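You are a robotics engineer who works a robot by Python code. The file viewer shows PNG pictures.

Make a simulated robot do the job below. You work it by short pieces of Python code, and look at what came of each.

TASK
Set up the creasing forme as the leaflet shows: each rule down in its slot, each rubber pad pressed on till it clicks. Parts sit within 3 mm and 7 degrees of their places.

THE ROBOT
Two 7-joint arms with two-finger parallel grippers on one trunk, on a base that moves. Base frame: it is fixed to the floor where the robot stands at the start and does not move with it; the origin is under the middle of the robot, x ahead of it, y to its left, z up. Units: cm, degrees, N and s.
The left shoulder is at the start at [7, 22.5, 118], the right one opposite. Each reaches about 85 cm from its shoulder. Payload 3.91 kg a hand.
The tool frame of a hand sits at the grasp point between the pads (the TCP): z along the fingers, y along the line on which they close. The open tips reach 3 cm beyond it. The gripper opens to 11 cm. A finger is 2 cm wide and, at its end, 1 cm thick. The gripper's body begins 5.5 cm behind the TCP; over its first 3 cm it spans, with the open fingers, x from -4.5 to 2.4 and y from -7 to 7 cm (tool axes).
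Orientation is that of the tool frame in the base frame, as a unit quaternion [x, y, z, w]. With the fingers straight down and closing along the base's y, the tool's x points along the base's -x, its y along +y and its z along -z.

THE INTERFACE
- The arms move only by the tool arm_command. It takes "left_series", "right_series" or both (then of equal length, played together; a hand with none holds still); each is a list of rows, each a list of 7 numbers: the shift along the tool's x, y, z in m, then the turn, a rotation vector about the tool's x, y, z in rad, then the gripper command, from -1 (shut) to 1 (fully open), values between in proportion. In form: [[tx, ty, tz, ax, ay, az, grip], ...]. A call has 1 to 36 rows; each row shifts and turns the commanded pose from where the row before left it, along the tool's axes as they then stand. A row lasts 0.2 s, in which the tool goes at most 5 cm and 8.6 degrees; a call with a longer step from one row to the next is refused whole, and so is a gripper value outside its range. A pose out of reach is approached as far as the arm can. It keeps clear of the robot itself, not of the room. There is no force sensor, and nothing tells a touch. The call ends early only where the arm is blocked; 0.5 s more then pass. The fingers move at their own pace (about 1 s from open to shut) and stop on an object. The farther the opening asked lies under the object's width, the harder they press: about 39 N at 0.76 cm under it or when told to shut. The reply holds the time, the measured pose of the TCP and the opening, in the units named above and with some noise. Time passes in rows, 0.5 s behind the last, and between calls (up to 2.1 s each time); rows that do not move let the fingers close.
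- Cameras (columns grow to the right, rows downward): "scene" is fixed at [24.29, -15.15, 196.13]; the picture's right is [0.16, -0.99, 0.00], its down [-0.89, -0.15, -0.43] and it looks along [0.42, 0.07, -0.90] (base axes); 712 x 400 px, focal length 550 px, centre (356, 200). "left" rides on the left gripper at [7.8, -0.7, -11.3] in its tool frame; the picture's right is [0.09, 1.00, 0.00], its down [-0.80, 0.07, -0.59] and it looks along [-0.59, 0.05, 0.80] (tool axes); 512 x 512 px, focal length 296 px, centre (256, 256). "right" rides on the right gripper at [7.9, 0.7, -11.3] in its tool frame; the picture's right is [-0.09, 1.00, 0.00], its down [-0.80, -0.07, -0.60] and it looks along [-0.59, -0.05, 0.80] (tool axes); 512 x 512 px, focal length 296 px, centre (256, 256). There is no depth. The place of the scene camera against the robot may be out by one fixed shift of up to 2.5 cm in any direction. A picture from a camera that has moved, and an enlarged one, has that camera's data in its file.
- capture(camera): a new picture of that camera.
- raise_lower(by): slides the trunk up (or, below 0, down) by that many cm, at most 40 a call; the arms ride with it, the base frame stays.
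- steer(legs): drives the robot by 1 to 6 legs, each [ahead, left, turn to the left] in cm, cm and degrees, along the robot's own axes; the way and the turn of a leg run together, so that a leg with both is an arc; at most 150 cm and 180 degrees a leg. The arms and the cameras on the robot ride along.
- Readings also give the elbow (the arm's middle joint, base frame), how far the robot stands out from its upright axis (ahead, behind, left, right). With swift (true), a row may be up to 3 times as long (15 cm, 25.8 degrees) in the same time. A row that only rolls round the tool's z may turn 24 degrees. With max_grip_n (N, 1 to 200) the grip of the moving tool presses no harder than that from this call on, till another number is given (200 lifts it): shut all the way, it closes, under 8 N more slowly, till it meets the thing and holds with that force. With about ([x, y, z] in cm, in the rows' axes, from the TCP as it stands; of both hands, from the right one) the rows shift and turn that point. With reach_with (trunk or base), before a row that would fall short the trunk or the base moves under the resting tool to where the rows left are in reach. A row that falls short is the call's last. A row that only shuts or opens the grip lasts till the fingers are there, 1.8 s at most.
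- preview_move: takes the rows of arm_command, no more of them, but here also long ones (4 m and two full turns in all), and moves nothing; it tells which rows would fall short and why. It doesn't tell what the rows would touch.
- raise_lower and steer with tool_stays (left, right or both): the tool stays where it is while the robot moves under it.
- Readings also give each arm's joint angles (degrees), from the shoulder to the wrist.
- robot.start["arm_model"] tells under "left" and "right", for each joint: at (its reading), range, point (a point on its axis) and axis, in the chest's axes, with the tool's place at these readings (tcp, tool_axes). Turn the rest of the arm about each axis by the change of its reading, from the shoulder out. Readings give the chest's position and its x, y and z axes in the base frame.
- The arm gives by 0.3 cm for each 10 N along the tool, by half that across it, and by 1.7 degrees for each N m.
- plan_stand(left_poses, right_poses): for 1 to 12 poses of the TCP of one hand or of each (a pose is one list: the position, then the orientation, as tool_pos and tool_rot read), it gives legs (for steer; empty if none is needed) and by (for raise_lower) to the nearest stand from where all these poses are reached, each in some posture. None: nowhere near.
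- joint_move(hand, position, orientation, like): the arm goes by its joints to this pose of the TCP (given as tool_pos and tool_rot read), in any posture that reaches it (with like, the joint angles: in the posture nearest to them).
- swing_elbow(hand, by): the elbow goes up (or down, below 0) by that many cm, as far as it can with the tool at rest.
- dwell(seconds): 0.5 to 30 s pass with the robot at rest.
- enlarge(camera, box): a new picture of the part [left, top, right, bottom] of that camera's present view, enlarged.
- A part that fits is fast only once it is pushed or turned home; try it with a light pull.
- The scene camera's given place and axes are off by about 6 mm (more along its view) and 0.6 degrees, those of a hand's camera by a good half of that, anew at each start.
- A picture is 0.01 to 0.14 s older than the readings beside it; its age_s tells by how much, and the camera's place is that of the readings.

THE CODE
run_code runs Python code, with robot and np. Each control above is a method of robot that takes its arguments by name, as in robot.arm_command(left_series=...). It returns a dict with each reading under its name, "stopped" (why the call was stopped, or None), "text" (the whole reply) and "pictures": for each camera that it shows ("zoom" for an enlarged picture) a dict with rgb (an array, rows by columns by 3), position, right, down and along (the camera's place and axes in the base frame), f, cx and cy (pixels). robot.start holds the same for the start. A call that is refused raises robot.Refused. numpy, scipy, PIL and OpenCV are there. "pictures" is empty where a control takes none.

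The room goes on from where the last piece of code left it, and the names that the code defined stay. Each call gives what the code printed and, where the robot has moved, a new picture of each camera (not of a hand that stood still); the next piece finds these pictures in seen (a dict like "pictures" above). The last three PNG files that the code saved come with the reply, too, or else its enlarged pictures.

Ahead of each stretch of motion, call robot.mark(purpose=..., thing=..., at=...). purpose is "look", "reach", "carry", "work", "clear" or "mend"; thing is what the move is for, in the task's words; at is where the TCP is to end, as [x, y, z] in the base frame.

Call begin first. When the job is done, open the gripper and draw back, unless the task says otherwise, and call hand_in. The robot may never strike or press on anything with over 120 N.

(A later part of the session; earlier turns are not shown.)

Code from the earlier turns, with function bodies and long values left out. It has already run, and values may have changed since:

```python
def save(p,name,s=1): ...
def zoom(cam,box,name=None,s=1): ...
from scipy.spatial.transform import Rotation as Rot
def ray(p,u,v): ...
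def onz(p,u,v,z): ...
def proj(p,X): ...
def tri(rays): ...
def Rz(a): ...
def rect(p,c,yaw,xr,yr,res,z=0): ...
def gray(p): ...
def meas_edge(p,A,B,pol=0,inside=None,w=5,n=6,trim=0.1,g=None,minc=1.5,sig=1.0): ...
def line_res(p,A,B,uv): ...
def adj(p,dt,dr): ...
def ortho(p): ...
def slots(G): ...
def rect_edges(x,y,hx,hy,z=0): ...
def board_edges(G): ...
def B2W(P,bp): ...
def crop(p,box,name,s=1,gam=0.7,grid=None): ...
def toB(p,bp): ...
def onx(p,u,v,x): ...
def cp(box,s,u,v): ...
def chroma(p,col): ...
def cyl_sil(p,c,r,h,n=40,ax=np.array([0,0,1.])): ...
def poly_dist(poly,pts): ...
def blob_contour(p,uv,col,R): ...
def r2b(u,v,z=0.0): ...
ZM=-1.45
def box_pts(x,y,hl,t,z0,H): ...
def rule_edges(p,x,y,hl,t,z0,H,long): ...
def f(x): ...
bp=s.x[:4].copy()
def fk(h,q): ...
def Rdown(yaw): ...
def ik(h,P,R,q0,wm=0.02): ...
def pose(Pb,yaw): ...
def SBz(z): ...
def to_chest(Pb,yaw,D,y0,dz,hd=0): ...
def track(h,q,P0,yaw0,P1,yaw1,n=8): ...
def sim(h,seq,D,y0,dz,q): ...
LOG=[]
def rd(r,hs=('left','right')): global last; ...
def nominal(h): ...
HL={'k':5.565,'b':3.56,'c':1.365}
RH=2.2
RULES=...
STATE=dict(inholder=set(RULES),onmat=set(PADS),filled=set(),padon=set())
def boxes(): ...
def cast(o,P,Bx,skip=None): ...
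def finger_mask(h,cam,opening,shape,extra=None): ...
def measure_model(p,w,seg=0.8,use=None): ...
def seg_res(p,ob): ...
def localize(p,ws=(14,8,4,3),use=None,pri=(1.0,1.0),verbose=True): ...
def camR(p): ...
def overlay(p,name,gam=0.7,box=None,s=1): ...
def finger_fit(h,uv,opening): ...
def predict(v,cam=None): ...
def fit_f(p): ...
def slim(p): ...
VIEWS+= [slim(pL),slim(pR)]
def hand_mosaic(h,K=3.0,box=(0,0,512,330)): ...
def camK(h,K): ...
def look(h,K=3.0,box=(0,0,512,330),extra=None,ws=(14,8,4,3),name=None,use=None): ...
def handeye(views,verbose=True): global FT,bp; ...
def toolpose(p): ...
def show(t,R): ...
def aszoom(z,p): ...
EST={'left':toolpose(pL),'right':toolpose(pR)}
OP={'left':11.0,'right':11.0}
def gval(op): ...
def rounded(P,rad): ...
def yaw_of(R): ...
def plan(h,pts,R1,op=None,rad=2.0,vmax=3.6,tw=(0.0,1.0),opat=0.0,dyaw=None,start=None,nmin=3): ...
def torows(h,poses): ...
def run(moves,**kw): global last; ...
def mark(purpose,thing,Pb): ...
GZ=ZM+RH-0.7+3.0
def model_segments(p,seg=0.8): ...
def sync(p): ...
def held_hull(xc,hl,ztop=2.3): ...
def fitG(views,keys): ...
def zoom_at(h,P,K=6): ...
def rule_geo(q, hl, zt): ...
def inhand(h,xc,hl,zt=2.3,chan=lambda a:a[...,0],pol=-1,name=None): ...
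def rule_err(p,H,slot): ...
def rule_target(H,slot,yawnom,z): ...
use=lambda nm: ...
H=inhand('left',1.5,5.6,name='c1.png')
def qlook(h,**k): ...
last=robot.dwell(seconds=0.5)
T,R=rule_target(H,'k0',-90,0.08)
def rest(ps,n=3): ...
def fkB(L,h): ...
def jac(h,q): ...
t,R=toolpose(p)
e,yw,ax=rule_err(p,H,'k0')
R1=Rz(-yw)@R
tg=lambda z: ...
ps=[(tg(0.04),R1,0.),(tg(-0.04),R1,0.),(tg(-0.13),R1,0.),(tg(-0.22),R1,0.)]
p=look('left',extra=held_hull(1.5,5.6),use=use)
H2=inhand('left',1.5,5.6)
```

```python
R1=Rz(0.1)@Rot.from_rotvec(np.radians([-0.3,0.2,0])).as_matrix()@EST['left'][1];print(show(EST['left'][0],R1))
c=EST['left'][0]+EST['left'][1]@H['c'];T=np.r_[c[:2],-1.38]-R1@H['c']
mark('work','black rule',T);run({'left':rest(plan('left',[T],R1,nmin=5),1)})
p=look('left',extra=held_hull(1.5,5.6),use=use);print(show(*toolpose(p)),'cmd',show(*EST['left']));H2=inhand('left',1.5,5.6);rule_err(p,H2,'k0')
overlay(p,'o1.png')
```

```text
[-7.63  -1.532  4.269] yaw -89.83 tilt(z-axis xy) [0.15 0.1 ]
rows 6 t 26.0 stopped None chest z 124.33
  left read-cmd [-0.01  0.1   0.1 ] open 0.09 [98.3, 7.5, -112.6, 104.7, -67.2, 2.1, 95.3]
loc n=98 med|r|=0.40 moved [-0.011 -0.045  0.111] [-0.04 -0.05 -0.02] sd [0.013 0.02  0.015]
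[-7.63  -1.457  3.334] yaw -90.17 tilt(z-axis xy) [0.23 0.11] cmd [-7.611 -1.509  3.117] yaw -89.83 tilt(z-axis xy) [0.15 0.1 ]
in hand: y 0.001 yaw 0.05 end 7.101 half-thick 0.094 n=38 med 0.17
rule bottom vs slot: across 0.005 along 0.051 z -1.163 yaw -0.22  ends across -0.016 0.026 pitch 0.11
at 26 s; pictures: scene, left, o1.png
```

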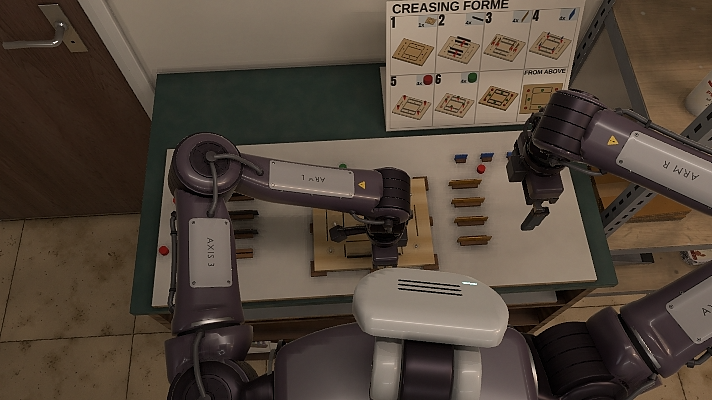

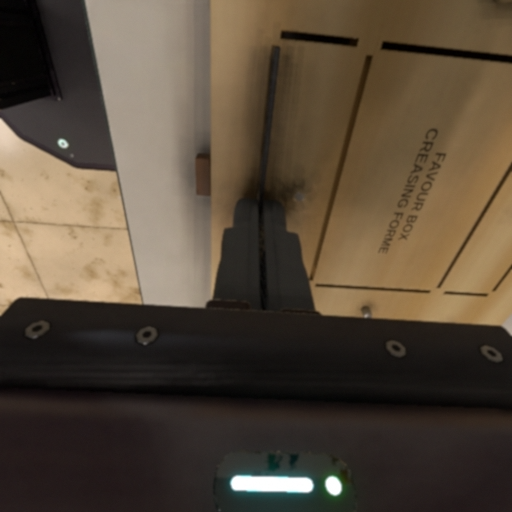

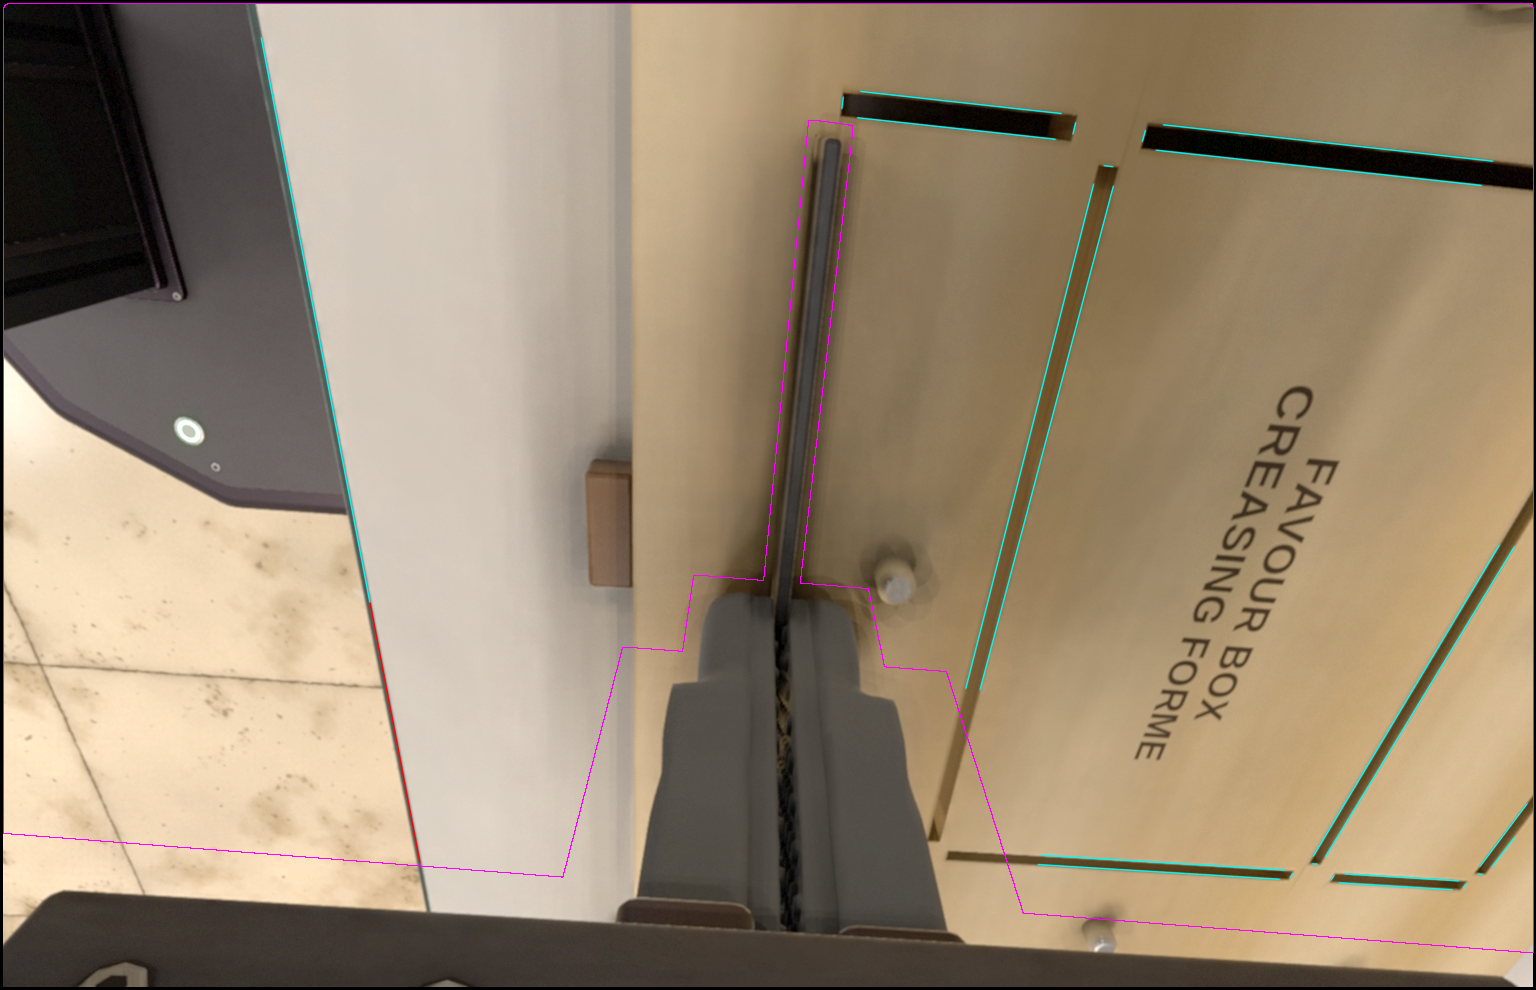

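```python
t0,R0=EST['left'];T=t0+[0,0,-0.45]
mark('work','black rule',T);run({'left':rest(plan('left',[T],R0,nmin=3),1)})
p=look('left',extra=held_hull(1.5,5.6),use=use);print(show(*toolpose(p)),'cmd',show(*EST['left']));H2=inhand('left',1.5,5.6);rule_err(p,H2,'k0')
T=t0+[0,0,0.36]
mark('work','black rule',T);run({'left':rest(plan('left',[T],R0,nmin=3),1)})
p=look('left',extra=held_hull(1.5,5.6),use=use);print(show(*toolpose(p)),'cmd',show(*EST['left']));H2=inhand('left',1.5,5.6);rule_err(p,H2,'k0')
overlay(p,'o1.png',box=(500,60,1100,760),s=1.3)
```

```text
rows 4 t 26.9 stopped None chest z 124.31
  left read-cmd [-0.01  0.1   0.53] open 0.09 [98.1, 7.3, -112.6, 104.4, -67.3, 2.0, 95.2]
loc n=98 med|r|=0.40 moved [-0.012 -0.076  0.137] [0.09 0.06 0.13] sd [0.013 0.02  0.015]
[-7.633 -1.464  3.323] yaw -90.18 tilt(z-axis xy) [0.35 0.12] cmd [-7.611 -1.509  2.667] yaw -89.83 tilt(z-axis xy) [0.15 0.1 ]
in hand: y 0.002 yaw 0.03 end 7.102 half-thick 0.094 n=38 med 0.18
rule bottom vs slot: across -0.002 along 0.048 z -1.174 yaw -0.21  ends across -0.022 0.018 pitch 0.12
rows 4 t 28.0 stopped None chest z 124.3
  left read-cmd [ 0.18  0.09 -0.  ] open 0.09 [98.3, 7.7, -112.2, 104.8, -67.5, 2.4, 95.3]
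loc n=99 med|r|=0.38 moved [-0.168 -0.033  0.03 ] [0.   0.03 0.07] sd [0.014 0.02  0.015]
[-7.598 -1.45   3.506] yaw -90.08 tilt(z-axis xy) [-0.03  0.  ] cmd [-7.611 -1.509  3.477] yaw -89.83 tilt(z-axis xy) [0.15 0.1 ]
in hand: y 0.002 yaw 0.04 end 7.100 half-thick 0.094 n=38 med 0.17
rule bottom vs slot: across -0.005 along 0.051 z -0.994 yaw -0.12  ends across -0.017 0.007 pitch 0.00
at 28 s; pictures: scene, o1.png
```

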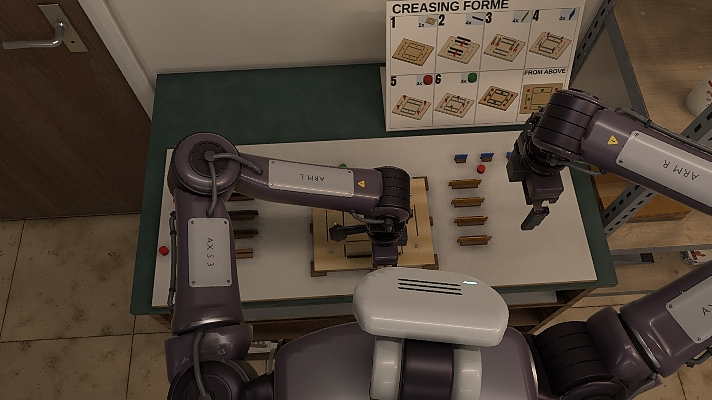

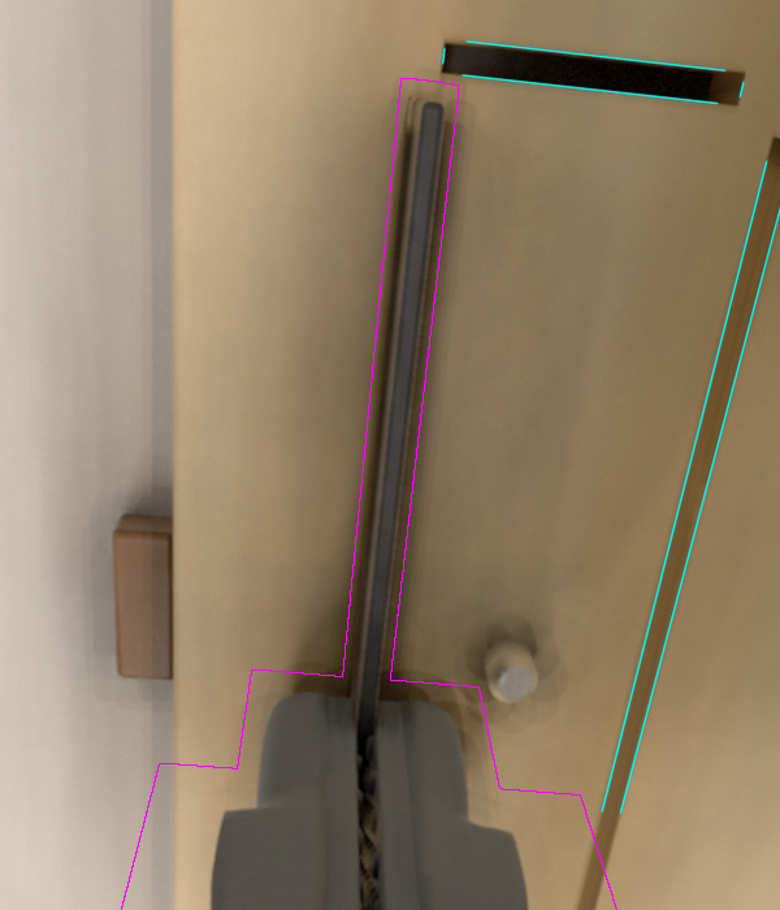

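```python
SD=1.17
SAMP={'left':[],'right':[]}
def errof(p):
    t,R=toolpose(p);tc,Rc=EST[p['h']];return np.r_[t-tc,np.degrees(Rot.from_matrix(R@Rc.T).as_rotvec())]
def learn(p):
    e=errof(p);h=p['h'];SAMP[h].append((np.r_[EST[h][0],yaw_of(EST[h][1])],e));print('lag',e.round(3));return e
def bias(h,T,yaw):
    if not SAMP[h]: return np.zeros(6)
    X=np.array([s[0] for s in SAMP[h]]);E=np.array([s[1] for s in SAMP[h]])
    def k(A,B):
        d=((A[:,None,:3]-B[None,:,:3])**2).sum(-1)/25**2+(2*np.sin(np.radians(A[:,None,3]-B[None,:,3])/2))**2/1.5**2
        return 1.0+np.exp(-d/2)
    m=E.mean(0);return m+(k(np.array([np.r_[T,yaw]]),X)@np.linalg.solve(k(X,X)+0.3*np.eye(len(X)),E-m))[0]
def aim(h,T,R):
    b=bias(h,T,yaw_of(R));return np.array(T)-b[:3],Rot.from_rotvec(-np.radians(b[3:])).as_matrix()@R
# samples from the first rule, relative to the present running command
SAMP['left']=[(np.array([-7.6,-1.5,4.6,-90]),np.array([0,0,0,0,0,0.])),(np.array([-7.6,-1.5,4.3,-90]),np.array([0.011,-0.011,0.056,0.04,0.07,-0.28])),
 (np.array([-7.6,-1.5,4.6,-90]),np.array([0.06,-0.011,0.023,-0.4,0.35,-0.2])),(np.array([-7.6,-1.5,5,-90]),np.array([0.028,0.082,0.006,-0.3,0.2,-0.41])),
 (np.array([-5,28.5,4.6,-90]),np.array([0.115,0.097,-0.074,-0.13,0.12,-0.2])),(np.array([-5,28.5,3,-90]),np.array([0.075,0.07,-0.074,-0.13,0.27,-0.1]))]
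def goto_grasp(h,T,R,op,zc=6.8,pre=None,dyaw=None,thing='',rad=None,tw=(0.12,0.85)):
    Ta,Ra=aim(h,T,R);t0=EST[h][0]
    ps=plan(h,[[t0[0],t0[1],zc],[Ta[0],Ta[1],zc],Ta],Ra,op=op,rad=rad or [(2.3,5),(5,2.0)],opat=0.15,dyaw=dyaw,tw=tw)
    return ps
t0,R0=EST['left'];T=t0+[0,0,-0.28]
mark('carry','black rule',T);run({'left':plan('left',[T],R0,nmin=2)})
mark('clear','black rule',T);run({'left':[(T,R0,1.8)]})
STATE['filled'].add('k0')
T=np.array([RULES['k1'][0],RULES['k1'][1]-1.5,GZ])
ps=goto_grasp('left',T,Rdown(-90),1.8)
mark('reach','black rule',T);run({'left':rest(ps,1)})
p=look('left',name='o1.png');print(show(*toolpose(p)),'want',T);learn(p);
```

```text
rows 2 t 28.7 stopped None chest z 124.31
  left read-cmd [0.14 0.09 0.05] open 0.09 [98.1, 7.6, -112.4, 104.7, -67.4, 2.1, 95.3]
rows 1 t 29.5 stopped None chest z 124.3
  left read-cmd [ 0.11  0.07 -0.17] open 1.8 [97.9, 7.5, -112.5, 104.5, -67.4, 2.1, 95.3]
rows 17 t 33.8 stopped None chest z 124.13
  left read-cmd [ 0.18  0.03 -0.23] open 1.8 [106.3, 54.3, -126.0, 106.7, -65.5, 2.4, 49.3]
loc n=66 med|r|=0.43 moved [0.083 0.071 0.053] [-0.05  0.1  -0.05] sd [0.022 0.042 0.016]
[-0.343 28.528  2.936] yaw -90.20 tilt(z-axis xy) [-0.1  -0.05] want [-0.495 28.512  3.05 ]
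lag [ 0.238  0.091 -0.176 -0.187  0.29  -0.362]
at 34 s; pictures: scene, left, o1.png
```

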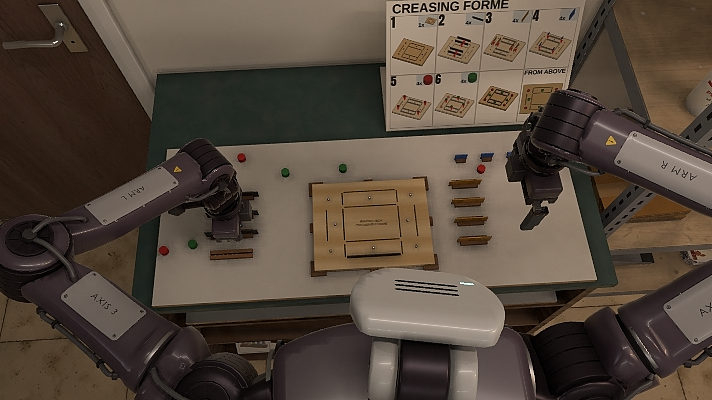

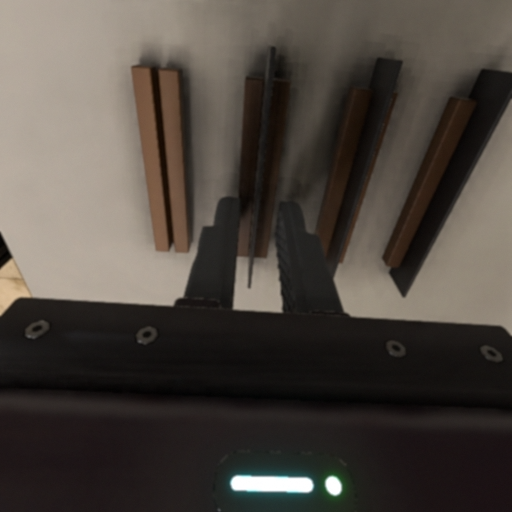

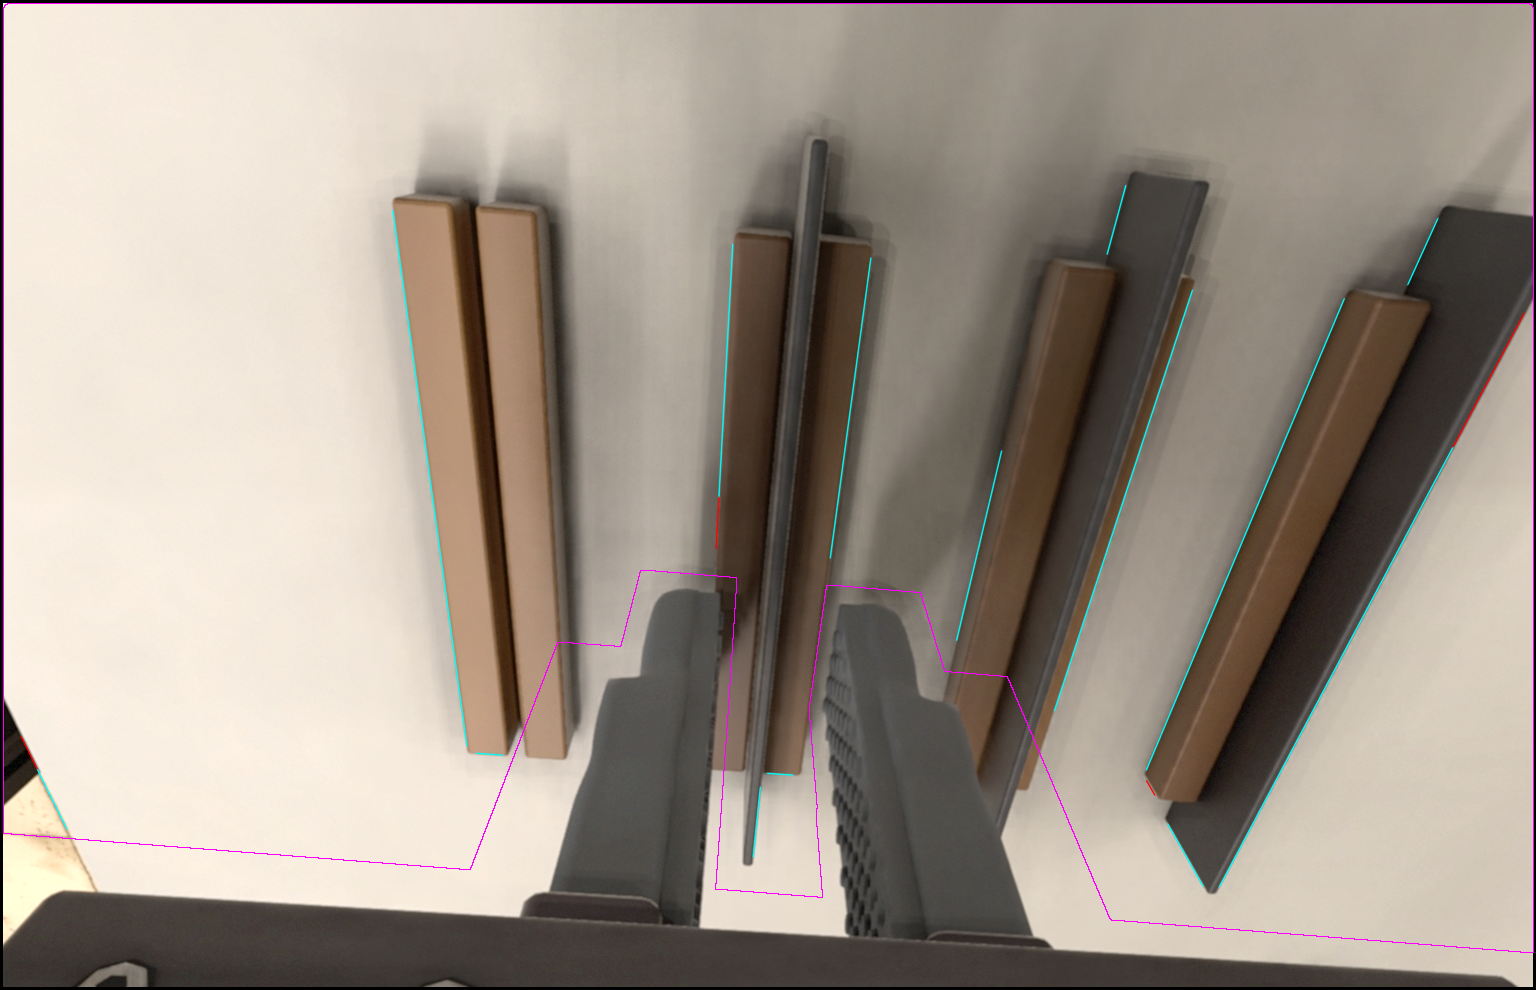

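```python
def nudge(p,T,R,gr=0.6):
    """command that brings the tool from its seen pose to T,R"""
    h=p['h'];t,Rs=toolpose(p);tc,Rc=EST[h];dr=Rot.from_matrix(R@Rs.T).as_rotvec()*gr
    return tc+(np.array(T)-t),Rot.from_rotvec(dr).as_matrix()@Rc
def grip_rule(p,k,T,yaw,thing):
    h=p['h'];Tc,Rc=nudge(p,T,Rdown(yaw),0.5)
    mark('reach',thing,T);run({h:[(Tc,Rc,OP[h]),(Tc,Rc,0.0)]})
    q=look(h);t,R=toolpose(q);print('gripped at',show(t,R));assert 0.03<last[h+'_opening']<0.25
    STATE['inholder'].discard(k);return t[2]-(ZM+RH),q
def carry_rule(h,slot,xc,hl,zt,yaw,thing,zc=7.8,hov=0.25,dyaw=None,tw=(0.15,0.85),via=None):
    H0=dict(c=np.array([xc,0,zt+RH]),d=np.array([1.,0,0]));T,R=rule_target(H0,slot,yaw,hov);Ta,Ra=aim(h,T,R);t0=EST[h][0]
    ps=plan(h,[[t0[0],t0[1],zc],[Ta[0],Ta[1],zc],Ta],Ra,rad=[(zc-t0[2]-1.5,4),(4,zc-T[2]-0.8)],dyaw=dyaw,tw=tw)
    mark('carry',thing,T);run({h:rest(ps,3)})
def see_rule(h,slot,xc,hl,zt,name='o1.png',H=None,**k):
    p=look(h,extra=held_hull(xc,hl,zt),use=use);H=H or inhand(h,xc,hl,zt,**k);e,yw,ax=rule_err(p,H,slot);overlay(p,name);return p,H,e,yw
T=np.array([RULES['k1'][0],RULES['k1'][1]-1.5,GZ])
zt,q=grip_rule(p,'k1',T,-90,'black rule');print(zt)
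carry_rule('left','k1',1.5,5.6,zt,-90,'black rule')
p,H,e,yw=see_rule('left','k1',1.5,5.6,zt);learn(p);
```

```text
rows 2 t 34.7 stopped None chest z 124.13
  left read-cmd [ 0.3   0.21 -0.39] open 0.07 [106.3, 54.4, -126.0, 106.9, -65.6, 2.4, 49.4]
loc n=68 med|r|=0.48 moved [-0.004 -0.095  0.12 ] [-0.04  0.04 -0.02] sd [0.029 0.041 0.016]
gripped at [-0.45  28.525  2.962] yaw -90.17 tilt(z-axis xy) [-0.11  0.05]
2.2118087333360457
rows 19 t 39.2 stopped None chest z 123.91
  left read-cmd [-0.   -0.04 -0.06] open 0.07 [101.0, 7.2, -112.7, 99.2, -67.3, 7.2, 90.7]
loc n=100 med|r|=0.21 moved [-0.014  0.067  0.066] [-0.1   0.07  0.12] sd [0.016 0.013 0.012]
in hand: y -0.000 yaw 0.06 end 7.077 half-thick 0.096 n=37 med 0.09
rule bottom vs slot: across 0.054 along -0.032 z 0.265 yaw -0.09  ends across 0.045 0.063 pitch 0.06
lag [-0.016  0.007  0.023 -0.108  0.21  -0.26 ]
at 39 s; pictures: scene, left, o1.png
```

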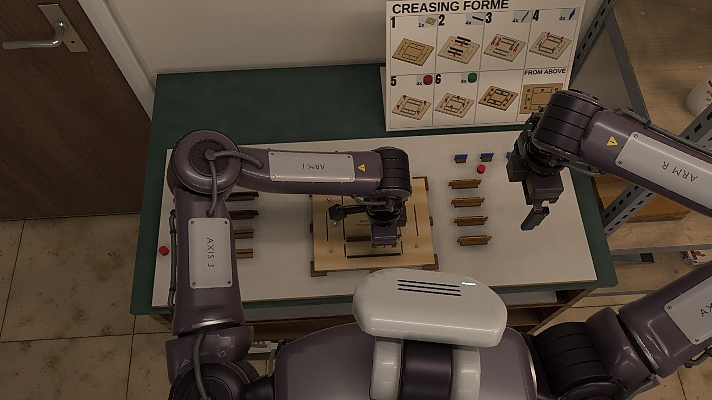

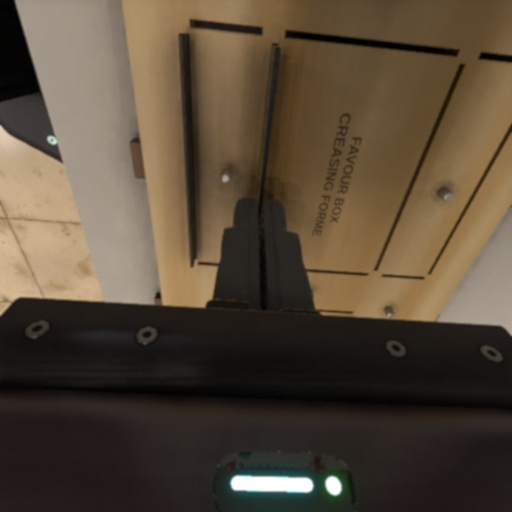

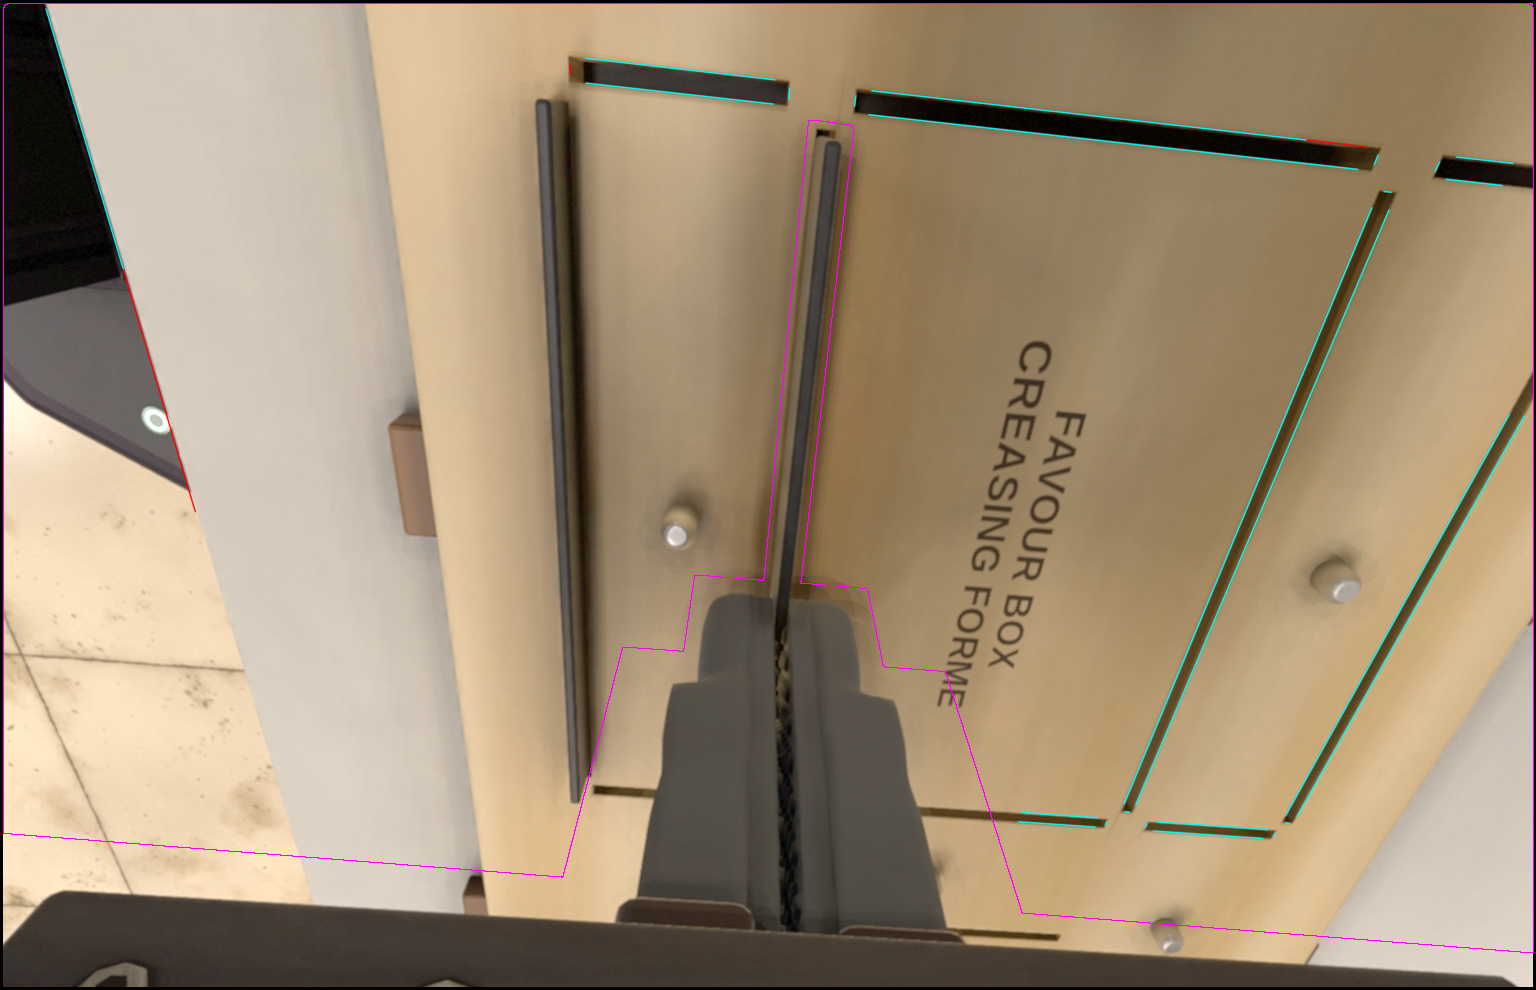

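```python
def enter(h,e,yw,H,thing,zs=(0.13,0.04,-0.05,-0.15,-0.26),gy=0.5):
    tc,Rc=EST[h];cc=tc+Rc@H['c'];R1=Rz(-yw*gy if abs(yw)>0.15 else 0)@Rc
    ps=[(cc-e+[0,0,z]-R1@H['c'],R1,0.) for z in zs]
    mark('work',thing,ps[-1][0]);run({h:rest(ps,1)})
    return cc-e   # command that puts the part's foot at the slot's mouth
c0=enter('left',e,yw,H,'black rule')
p,H,e,yw=see_rule('left','k1',1.5,5.6,zt);overlay(p,'o1.png',box=(500,60,1100,760),s=1.3)
```

```text
rows 6 t 40.5 stopped None chest z 123.91
  left read-cmd [ 0.07 -0.02 -0.07] open 0.07 [100.4, 7.1, -113.1, 98.7, -67.0, 6.7, 90.3]
loc n=89 med|r|=0.21 moved [-0.143  0.057  0.003] [-0.08 -0.21  0.06] sd [0.017 0.011 0.012]
in hand: y -0.001 yaw 0.06 end 7.077 half-thick 0.095 n=37 med 0.10
rule bottom vs slot: across -0.000 along 0.011 z -0.338 yaw -0.14  ends across -0.014 0.014 pitch 0.01
at 41 s; pictures: scene, left, o1.png
```

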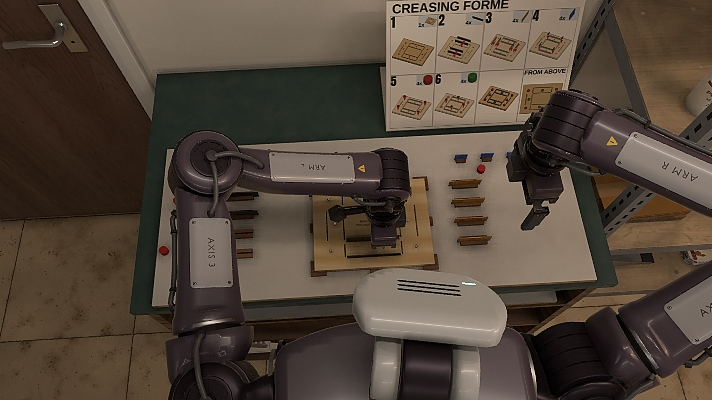

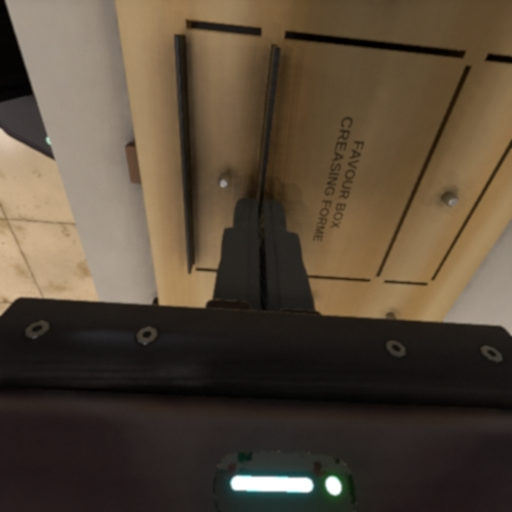

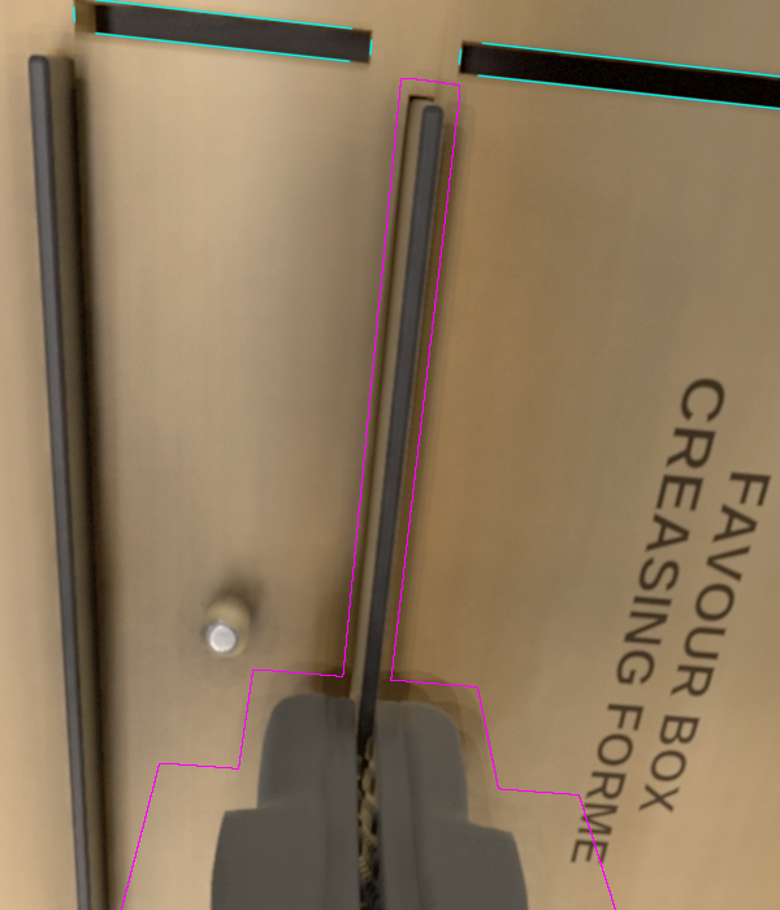

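```python
def seat(h,e,H,slot,xc,hl,zt,thing,op=1.8,over=0.08):
    assert e[2]<-0.14
    tc,Rc=EST[h];T=tc+[0,0,-SD-over-e[2]]
    mark('work',thing,T);run({h:plan(h,[T],Rc,nmin=4)})
    p,_,e,yw=see_rule(h,slot,xc,hl,zt,H=H,name='seat.png')
    assert e[2]<-SD+0.08,'not down'
    STATE['filled'].add(slot);mark('clear',thing,T);run({h:[(T,Rc,op)]})
def fetch_rule(h,k,slot,yaw0,yaw1,xc,thing,op=1.8,dy0=None,dy1=None,zc0=6.8,zc1=7.8,**kw):
    R=Rdown(yaw0);T=np.array([RULES[k][0],RULES[k][1],GZ])-R[:,0]*xc
    ps=goto_grasp(h,T,R,op,dyaw=dy0,zc=zc0)
    mark('reach',thing,T);r=run({h:rest(ps,1)});assert not r['stopped']
    p=look(h,name='grasp.png');print(show(*toolpose(p)),'want',T);learn(p)
    assert np.linalg.norm(toolpose(p)[0]-T)<0.45
    zt,q=grip_rule(p,k,T,yaw0,thing)
    carry_rule(h,slot,xc,HL[k[0]],zt,yaw1,thing,dyaw=dy1,zc=zc1)
    p,H,e,yw=see_rule(h,slot,xc,HL[k[0]],zt,**kw);learn(p)
    return p,H,e,yw,zt
seat('left',e,H,'k1',1.5,5.6,zt,'black rule')
p,H,e,yw,zt=fetch_rule('left','k2','k2',-90,-90,1.5,'black rule')
```

```text
rows 4 t 41.7 stopped None chest z 123.91
  left read-cmd [-0.03  0.   -0.05] open 0.07 [99.4, 6.9, -113.8, 98.1, -66.3, 5.9, 89.9]
loc n=87 med|r|=0.20 moved [-0.027  0.068  0.066] [-0.04 -0.22  0.09] sd [0.015 0.009 0.011]
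rule bottom vs slot: across -0.027 along 0.048 z -1.172 yaw -0.12  ends across -0.038 -0.015 pitch -0.04
rows 1 t 42.5 stopped None chest z 123.91
  left read-cmd [ 0.18  0.18 -0.12] open 1.76 [99.3, 6.9, -113.9, 98.0, -66.3, 5.9, 89.8]
rows 17 t 46.6 stopped None chest z 123.94
  left read-cmd [ 0.17  0.07 -0.34] open 1.76 [106.0, 47.5, -126.8, 96.7, -64.0, 7.6, 46.8]
loc n=57 med|r|=0.29 moved [-0.031 -0.005  0.161] [-0.03 -0.2  -0.06] sd [0.013 0.034 0.013]
[ 4.026 28.493  2.985] yaw -90.12 tilt(z-axis xy) [0.13 0.06] want [ 4.005 28.512  3.05 ]
lag [ 0.165  0.061 -0.172 -0.096  0.102 -0.363]
rows 2 t 47.5 stopped None chest z 123.94
  left read-cmd [ 0.19  0.05 -0.38] open 0.09 [106.0, 47.5, -126.8, 96.6, -64.1, 7.7, 46.8]
loc n=61 med|r|=0.30 moved [-0.027 -0.037  0.179] [ 0.12 -0.13  0.02] sd [0.013 0.033 0.013]
gripped at [ 4.028 28.491  3.002] yaw -90.13 tilt(z-axis xy) [0.04 0.05]
rows 19 t 52.0 stopped None chest z 124.01
  left read-cmd [ 0.36  0.15 -0.11] open 0.09 [98.3, 4.3, -112.7, 80.3, -69.0, 11.4, 76.0]
loc n=79 med|r|=0.15 moved [-0.208 -0.03   0.042] [-0.14 -0.2  -0.1 ] sd [0.012 0.012 0.007]
in hand: y -0.000 yaw 0.06 end 7.101 half-thick 0.096 n=38 med 0.11
rule bottom vs slot: across -0.178 along 0.054 z 0.199 yaw -0.07  ends across -0.184 -0.171 pitch -0.34
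lag [ 0.174  0.097 -0.05  -0.479 -0.34  -0.27 ]
at 52 s; pictures: scene, left, seat.png, grasp.png, o1.png
```

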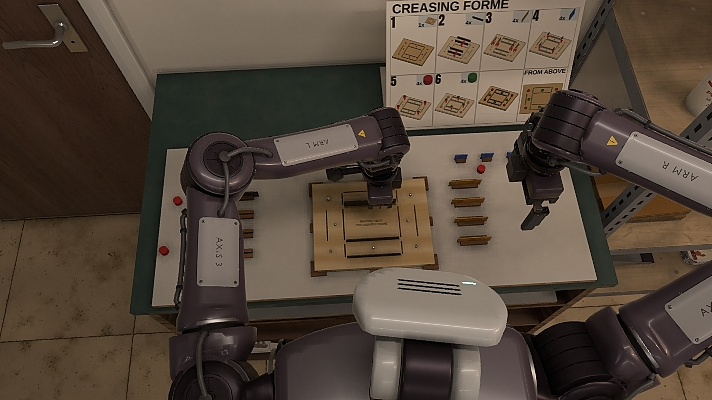

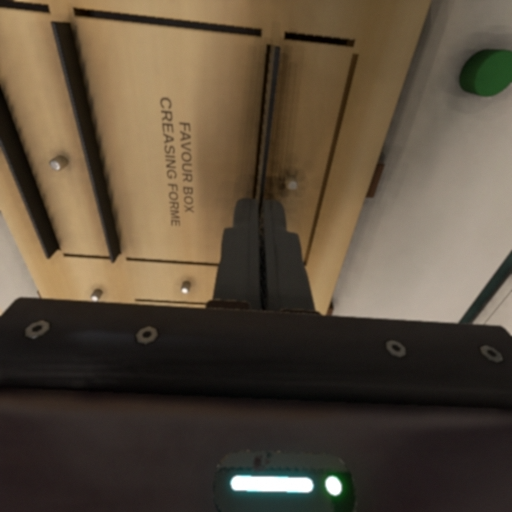

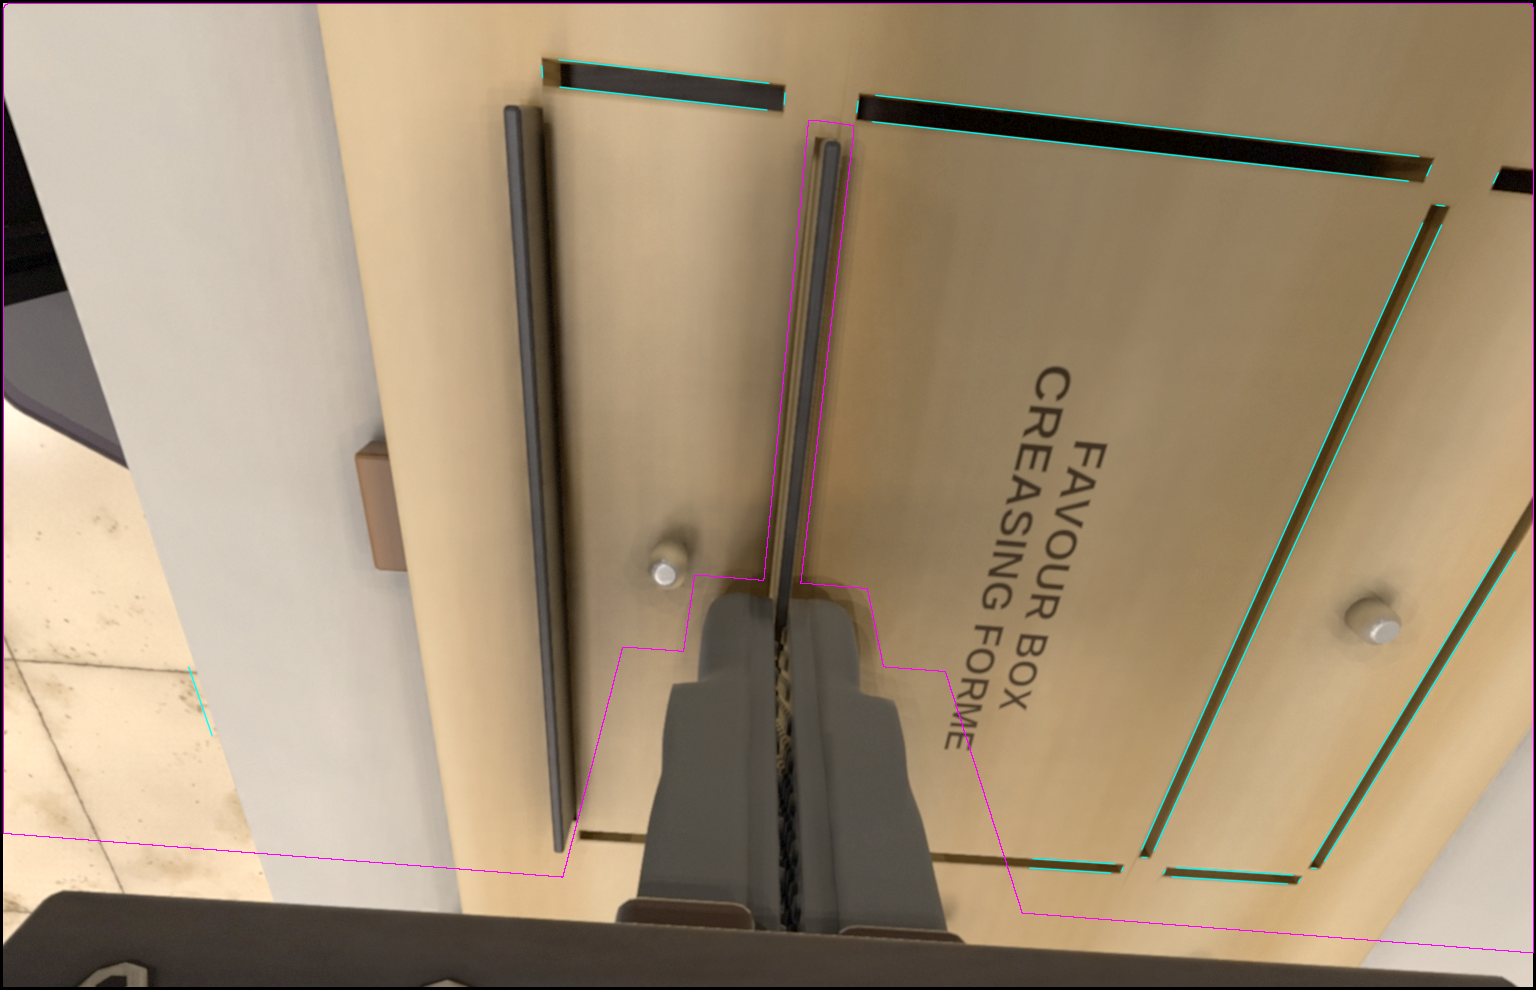

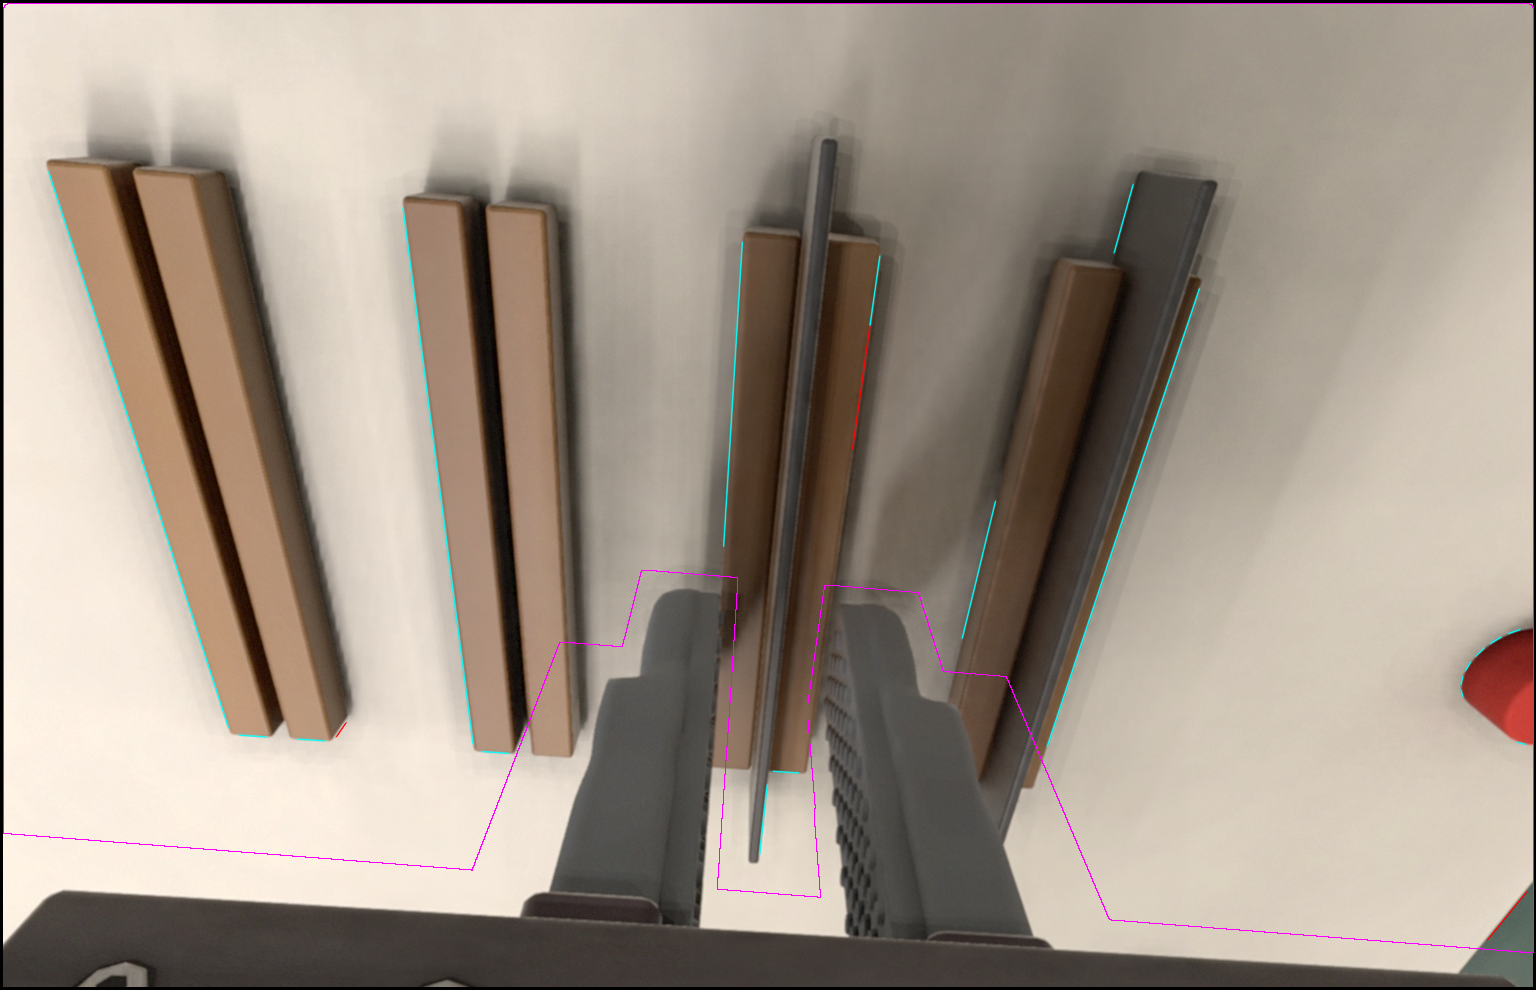

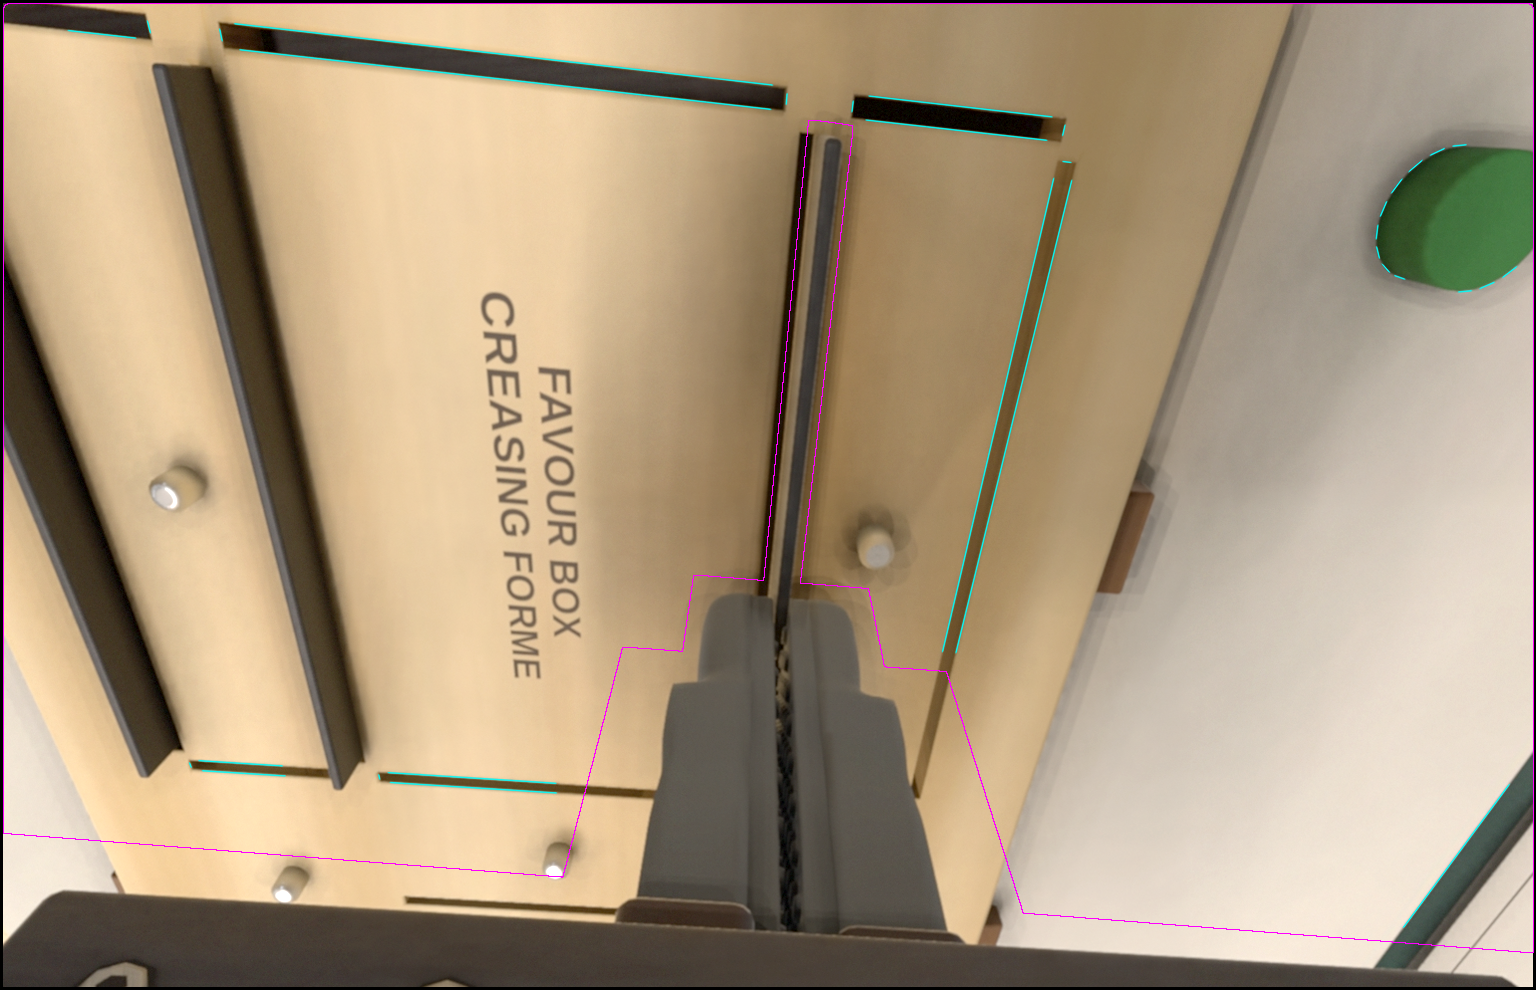

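```python
def align(h,e,yw,H,thing,z=0.12,gy=0.5):
    tc,Rc=EST[h];cc=tc+Rc@H['c'];R1=Rz(-yw*gy if abs(yw)>0.15 else 0)@Rc;T=cc-e+[0,0,z]-R1@H['c']
    mark('carry',thing,T);run({h:rest(plan(h,[T],R1,nmin=2),2)})
align('left',e,yw,H,'black rule')
p,H,e,yw=see_rule('left','k2',1.5,5.6,zt,H=H);learn(p);overlay(p,'o1.png',box=(500,60,1100,760),s=1)
```

```text
rows 4 t 52.9 stopped None chest z 124.01
  left read-cmd [ 0.28  0.2  -0.01] open 0.09 [98.2, 4.4, -112.6, 80.9, -69.1, 11.0, 76.5]
loc n=82 med|r|=0.12 moved [-0.247 -0.091 -0.038] [-0.16 -0.2  -0.13] sd [0.011 0.012 0.007]
rule bottom vs slot: across 0.125 along -0.026 z 0.142 yaw -0.09  ends across 0.117 0.134 pitch -0.36
lag [ 0.049  0.073 -0.028 -0.501 -0.332 -0.293]
at 53 s; pictures: scene, o1.png
```

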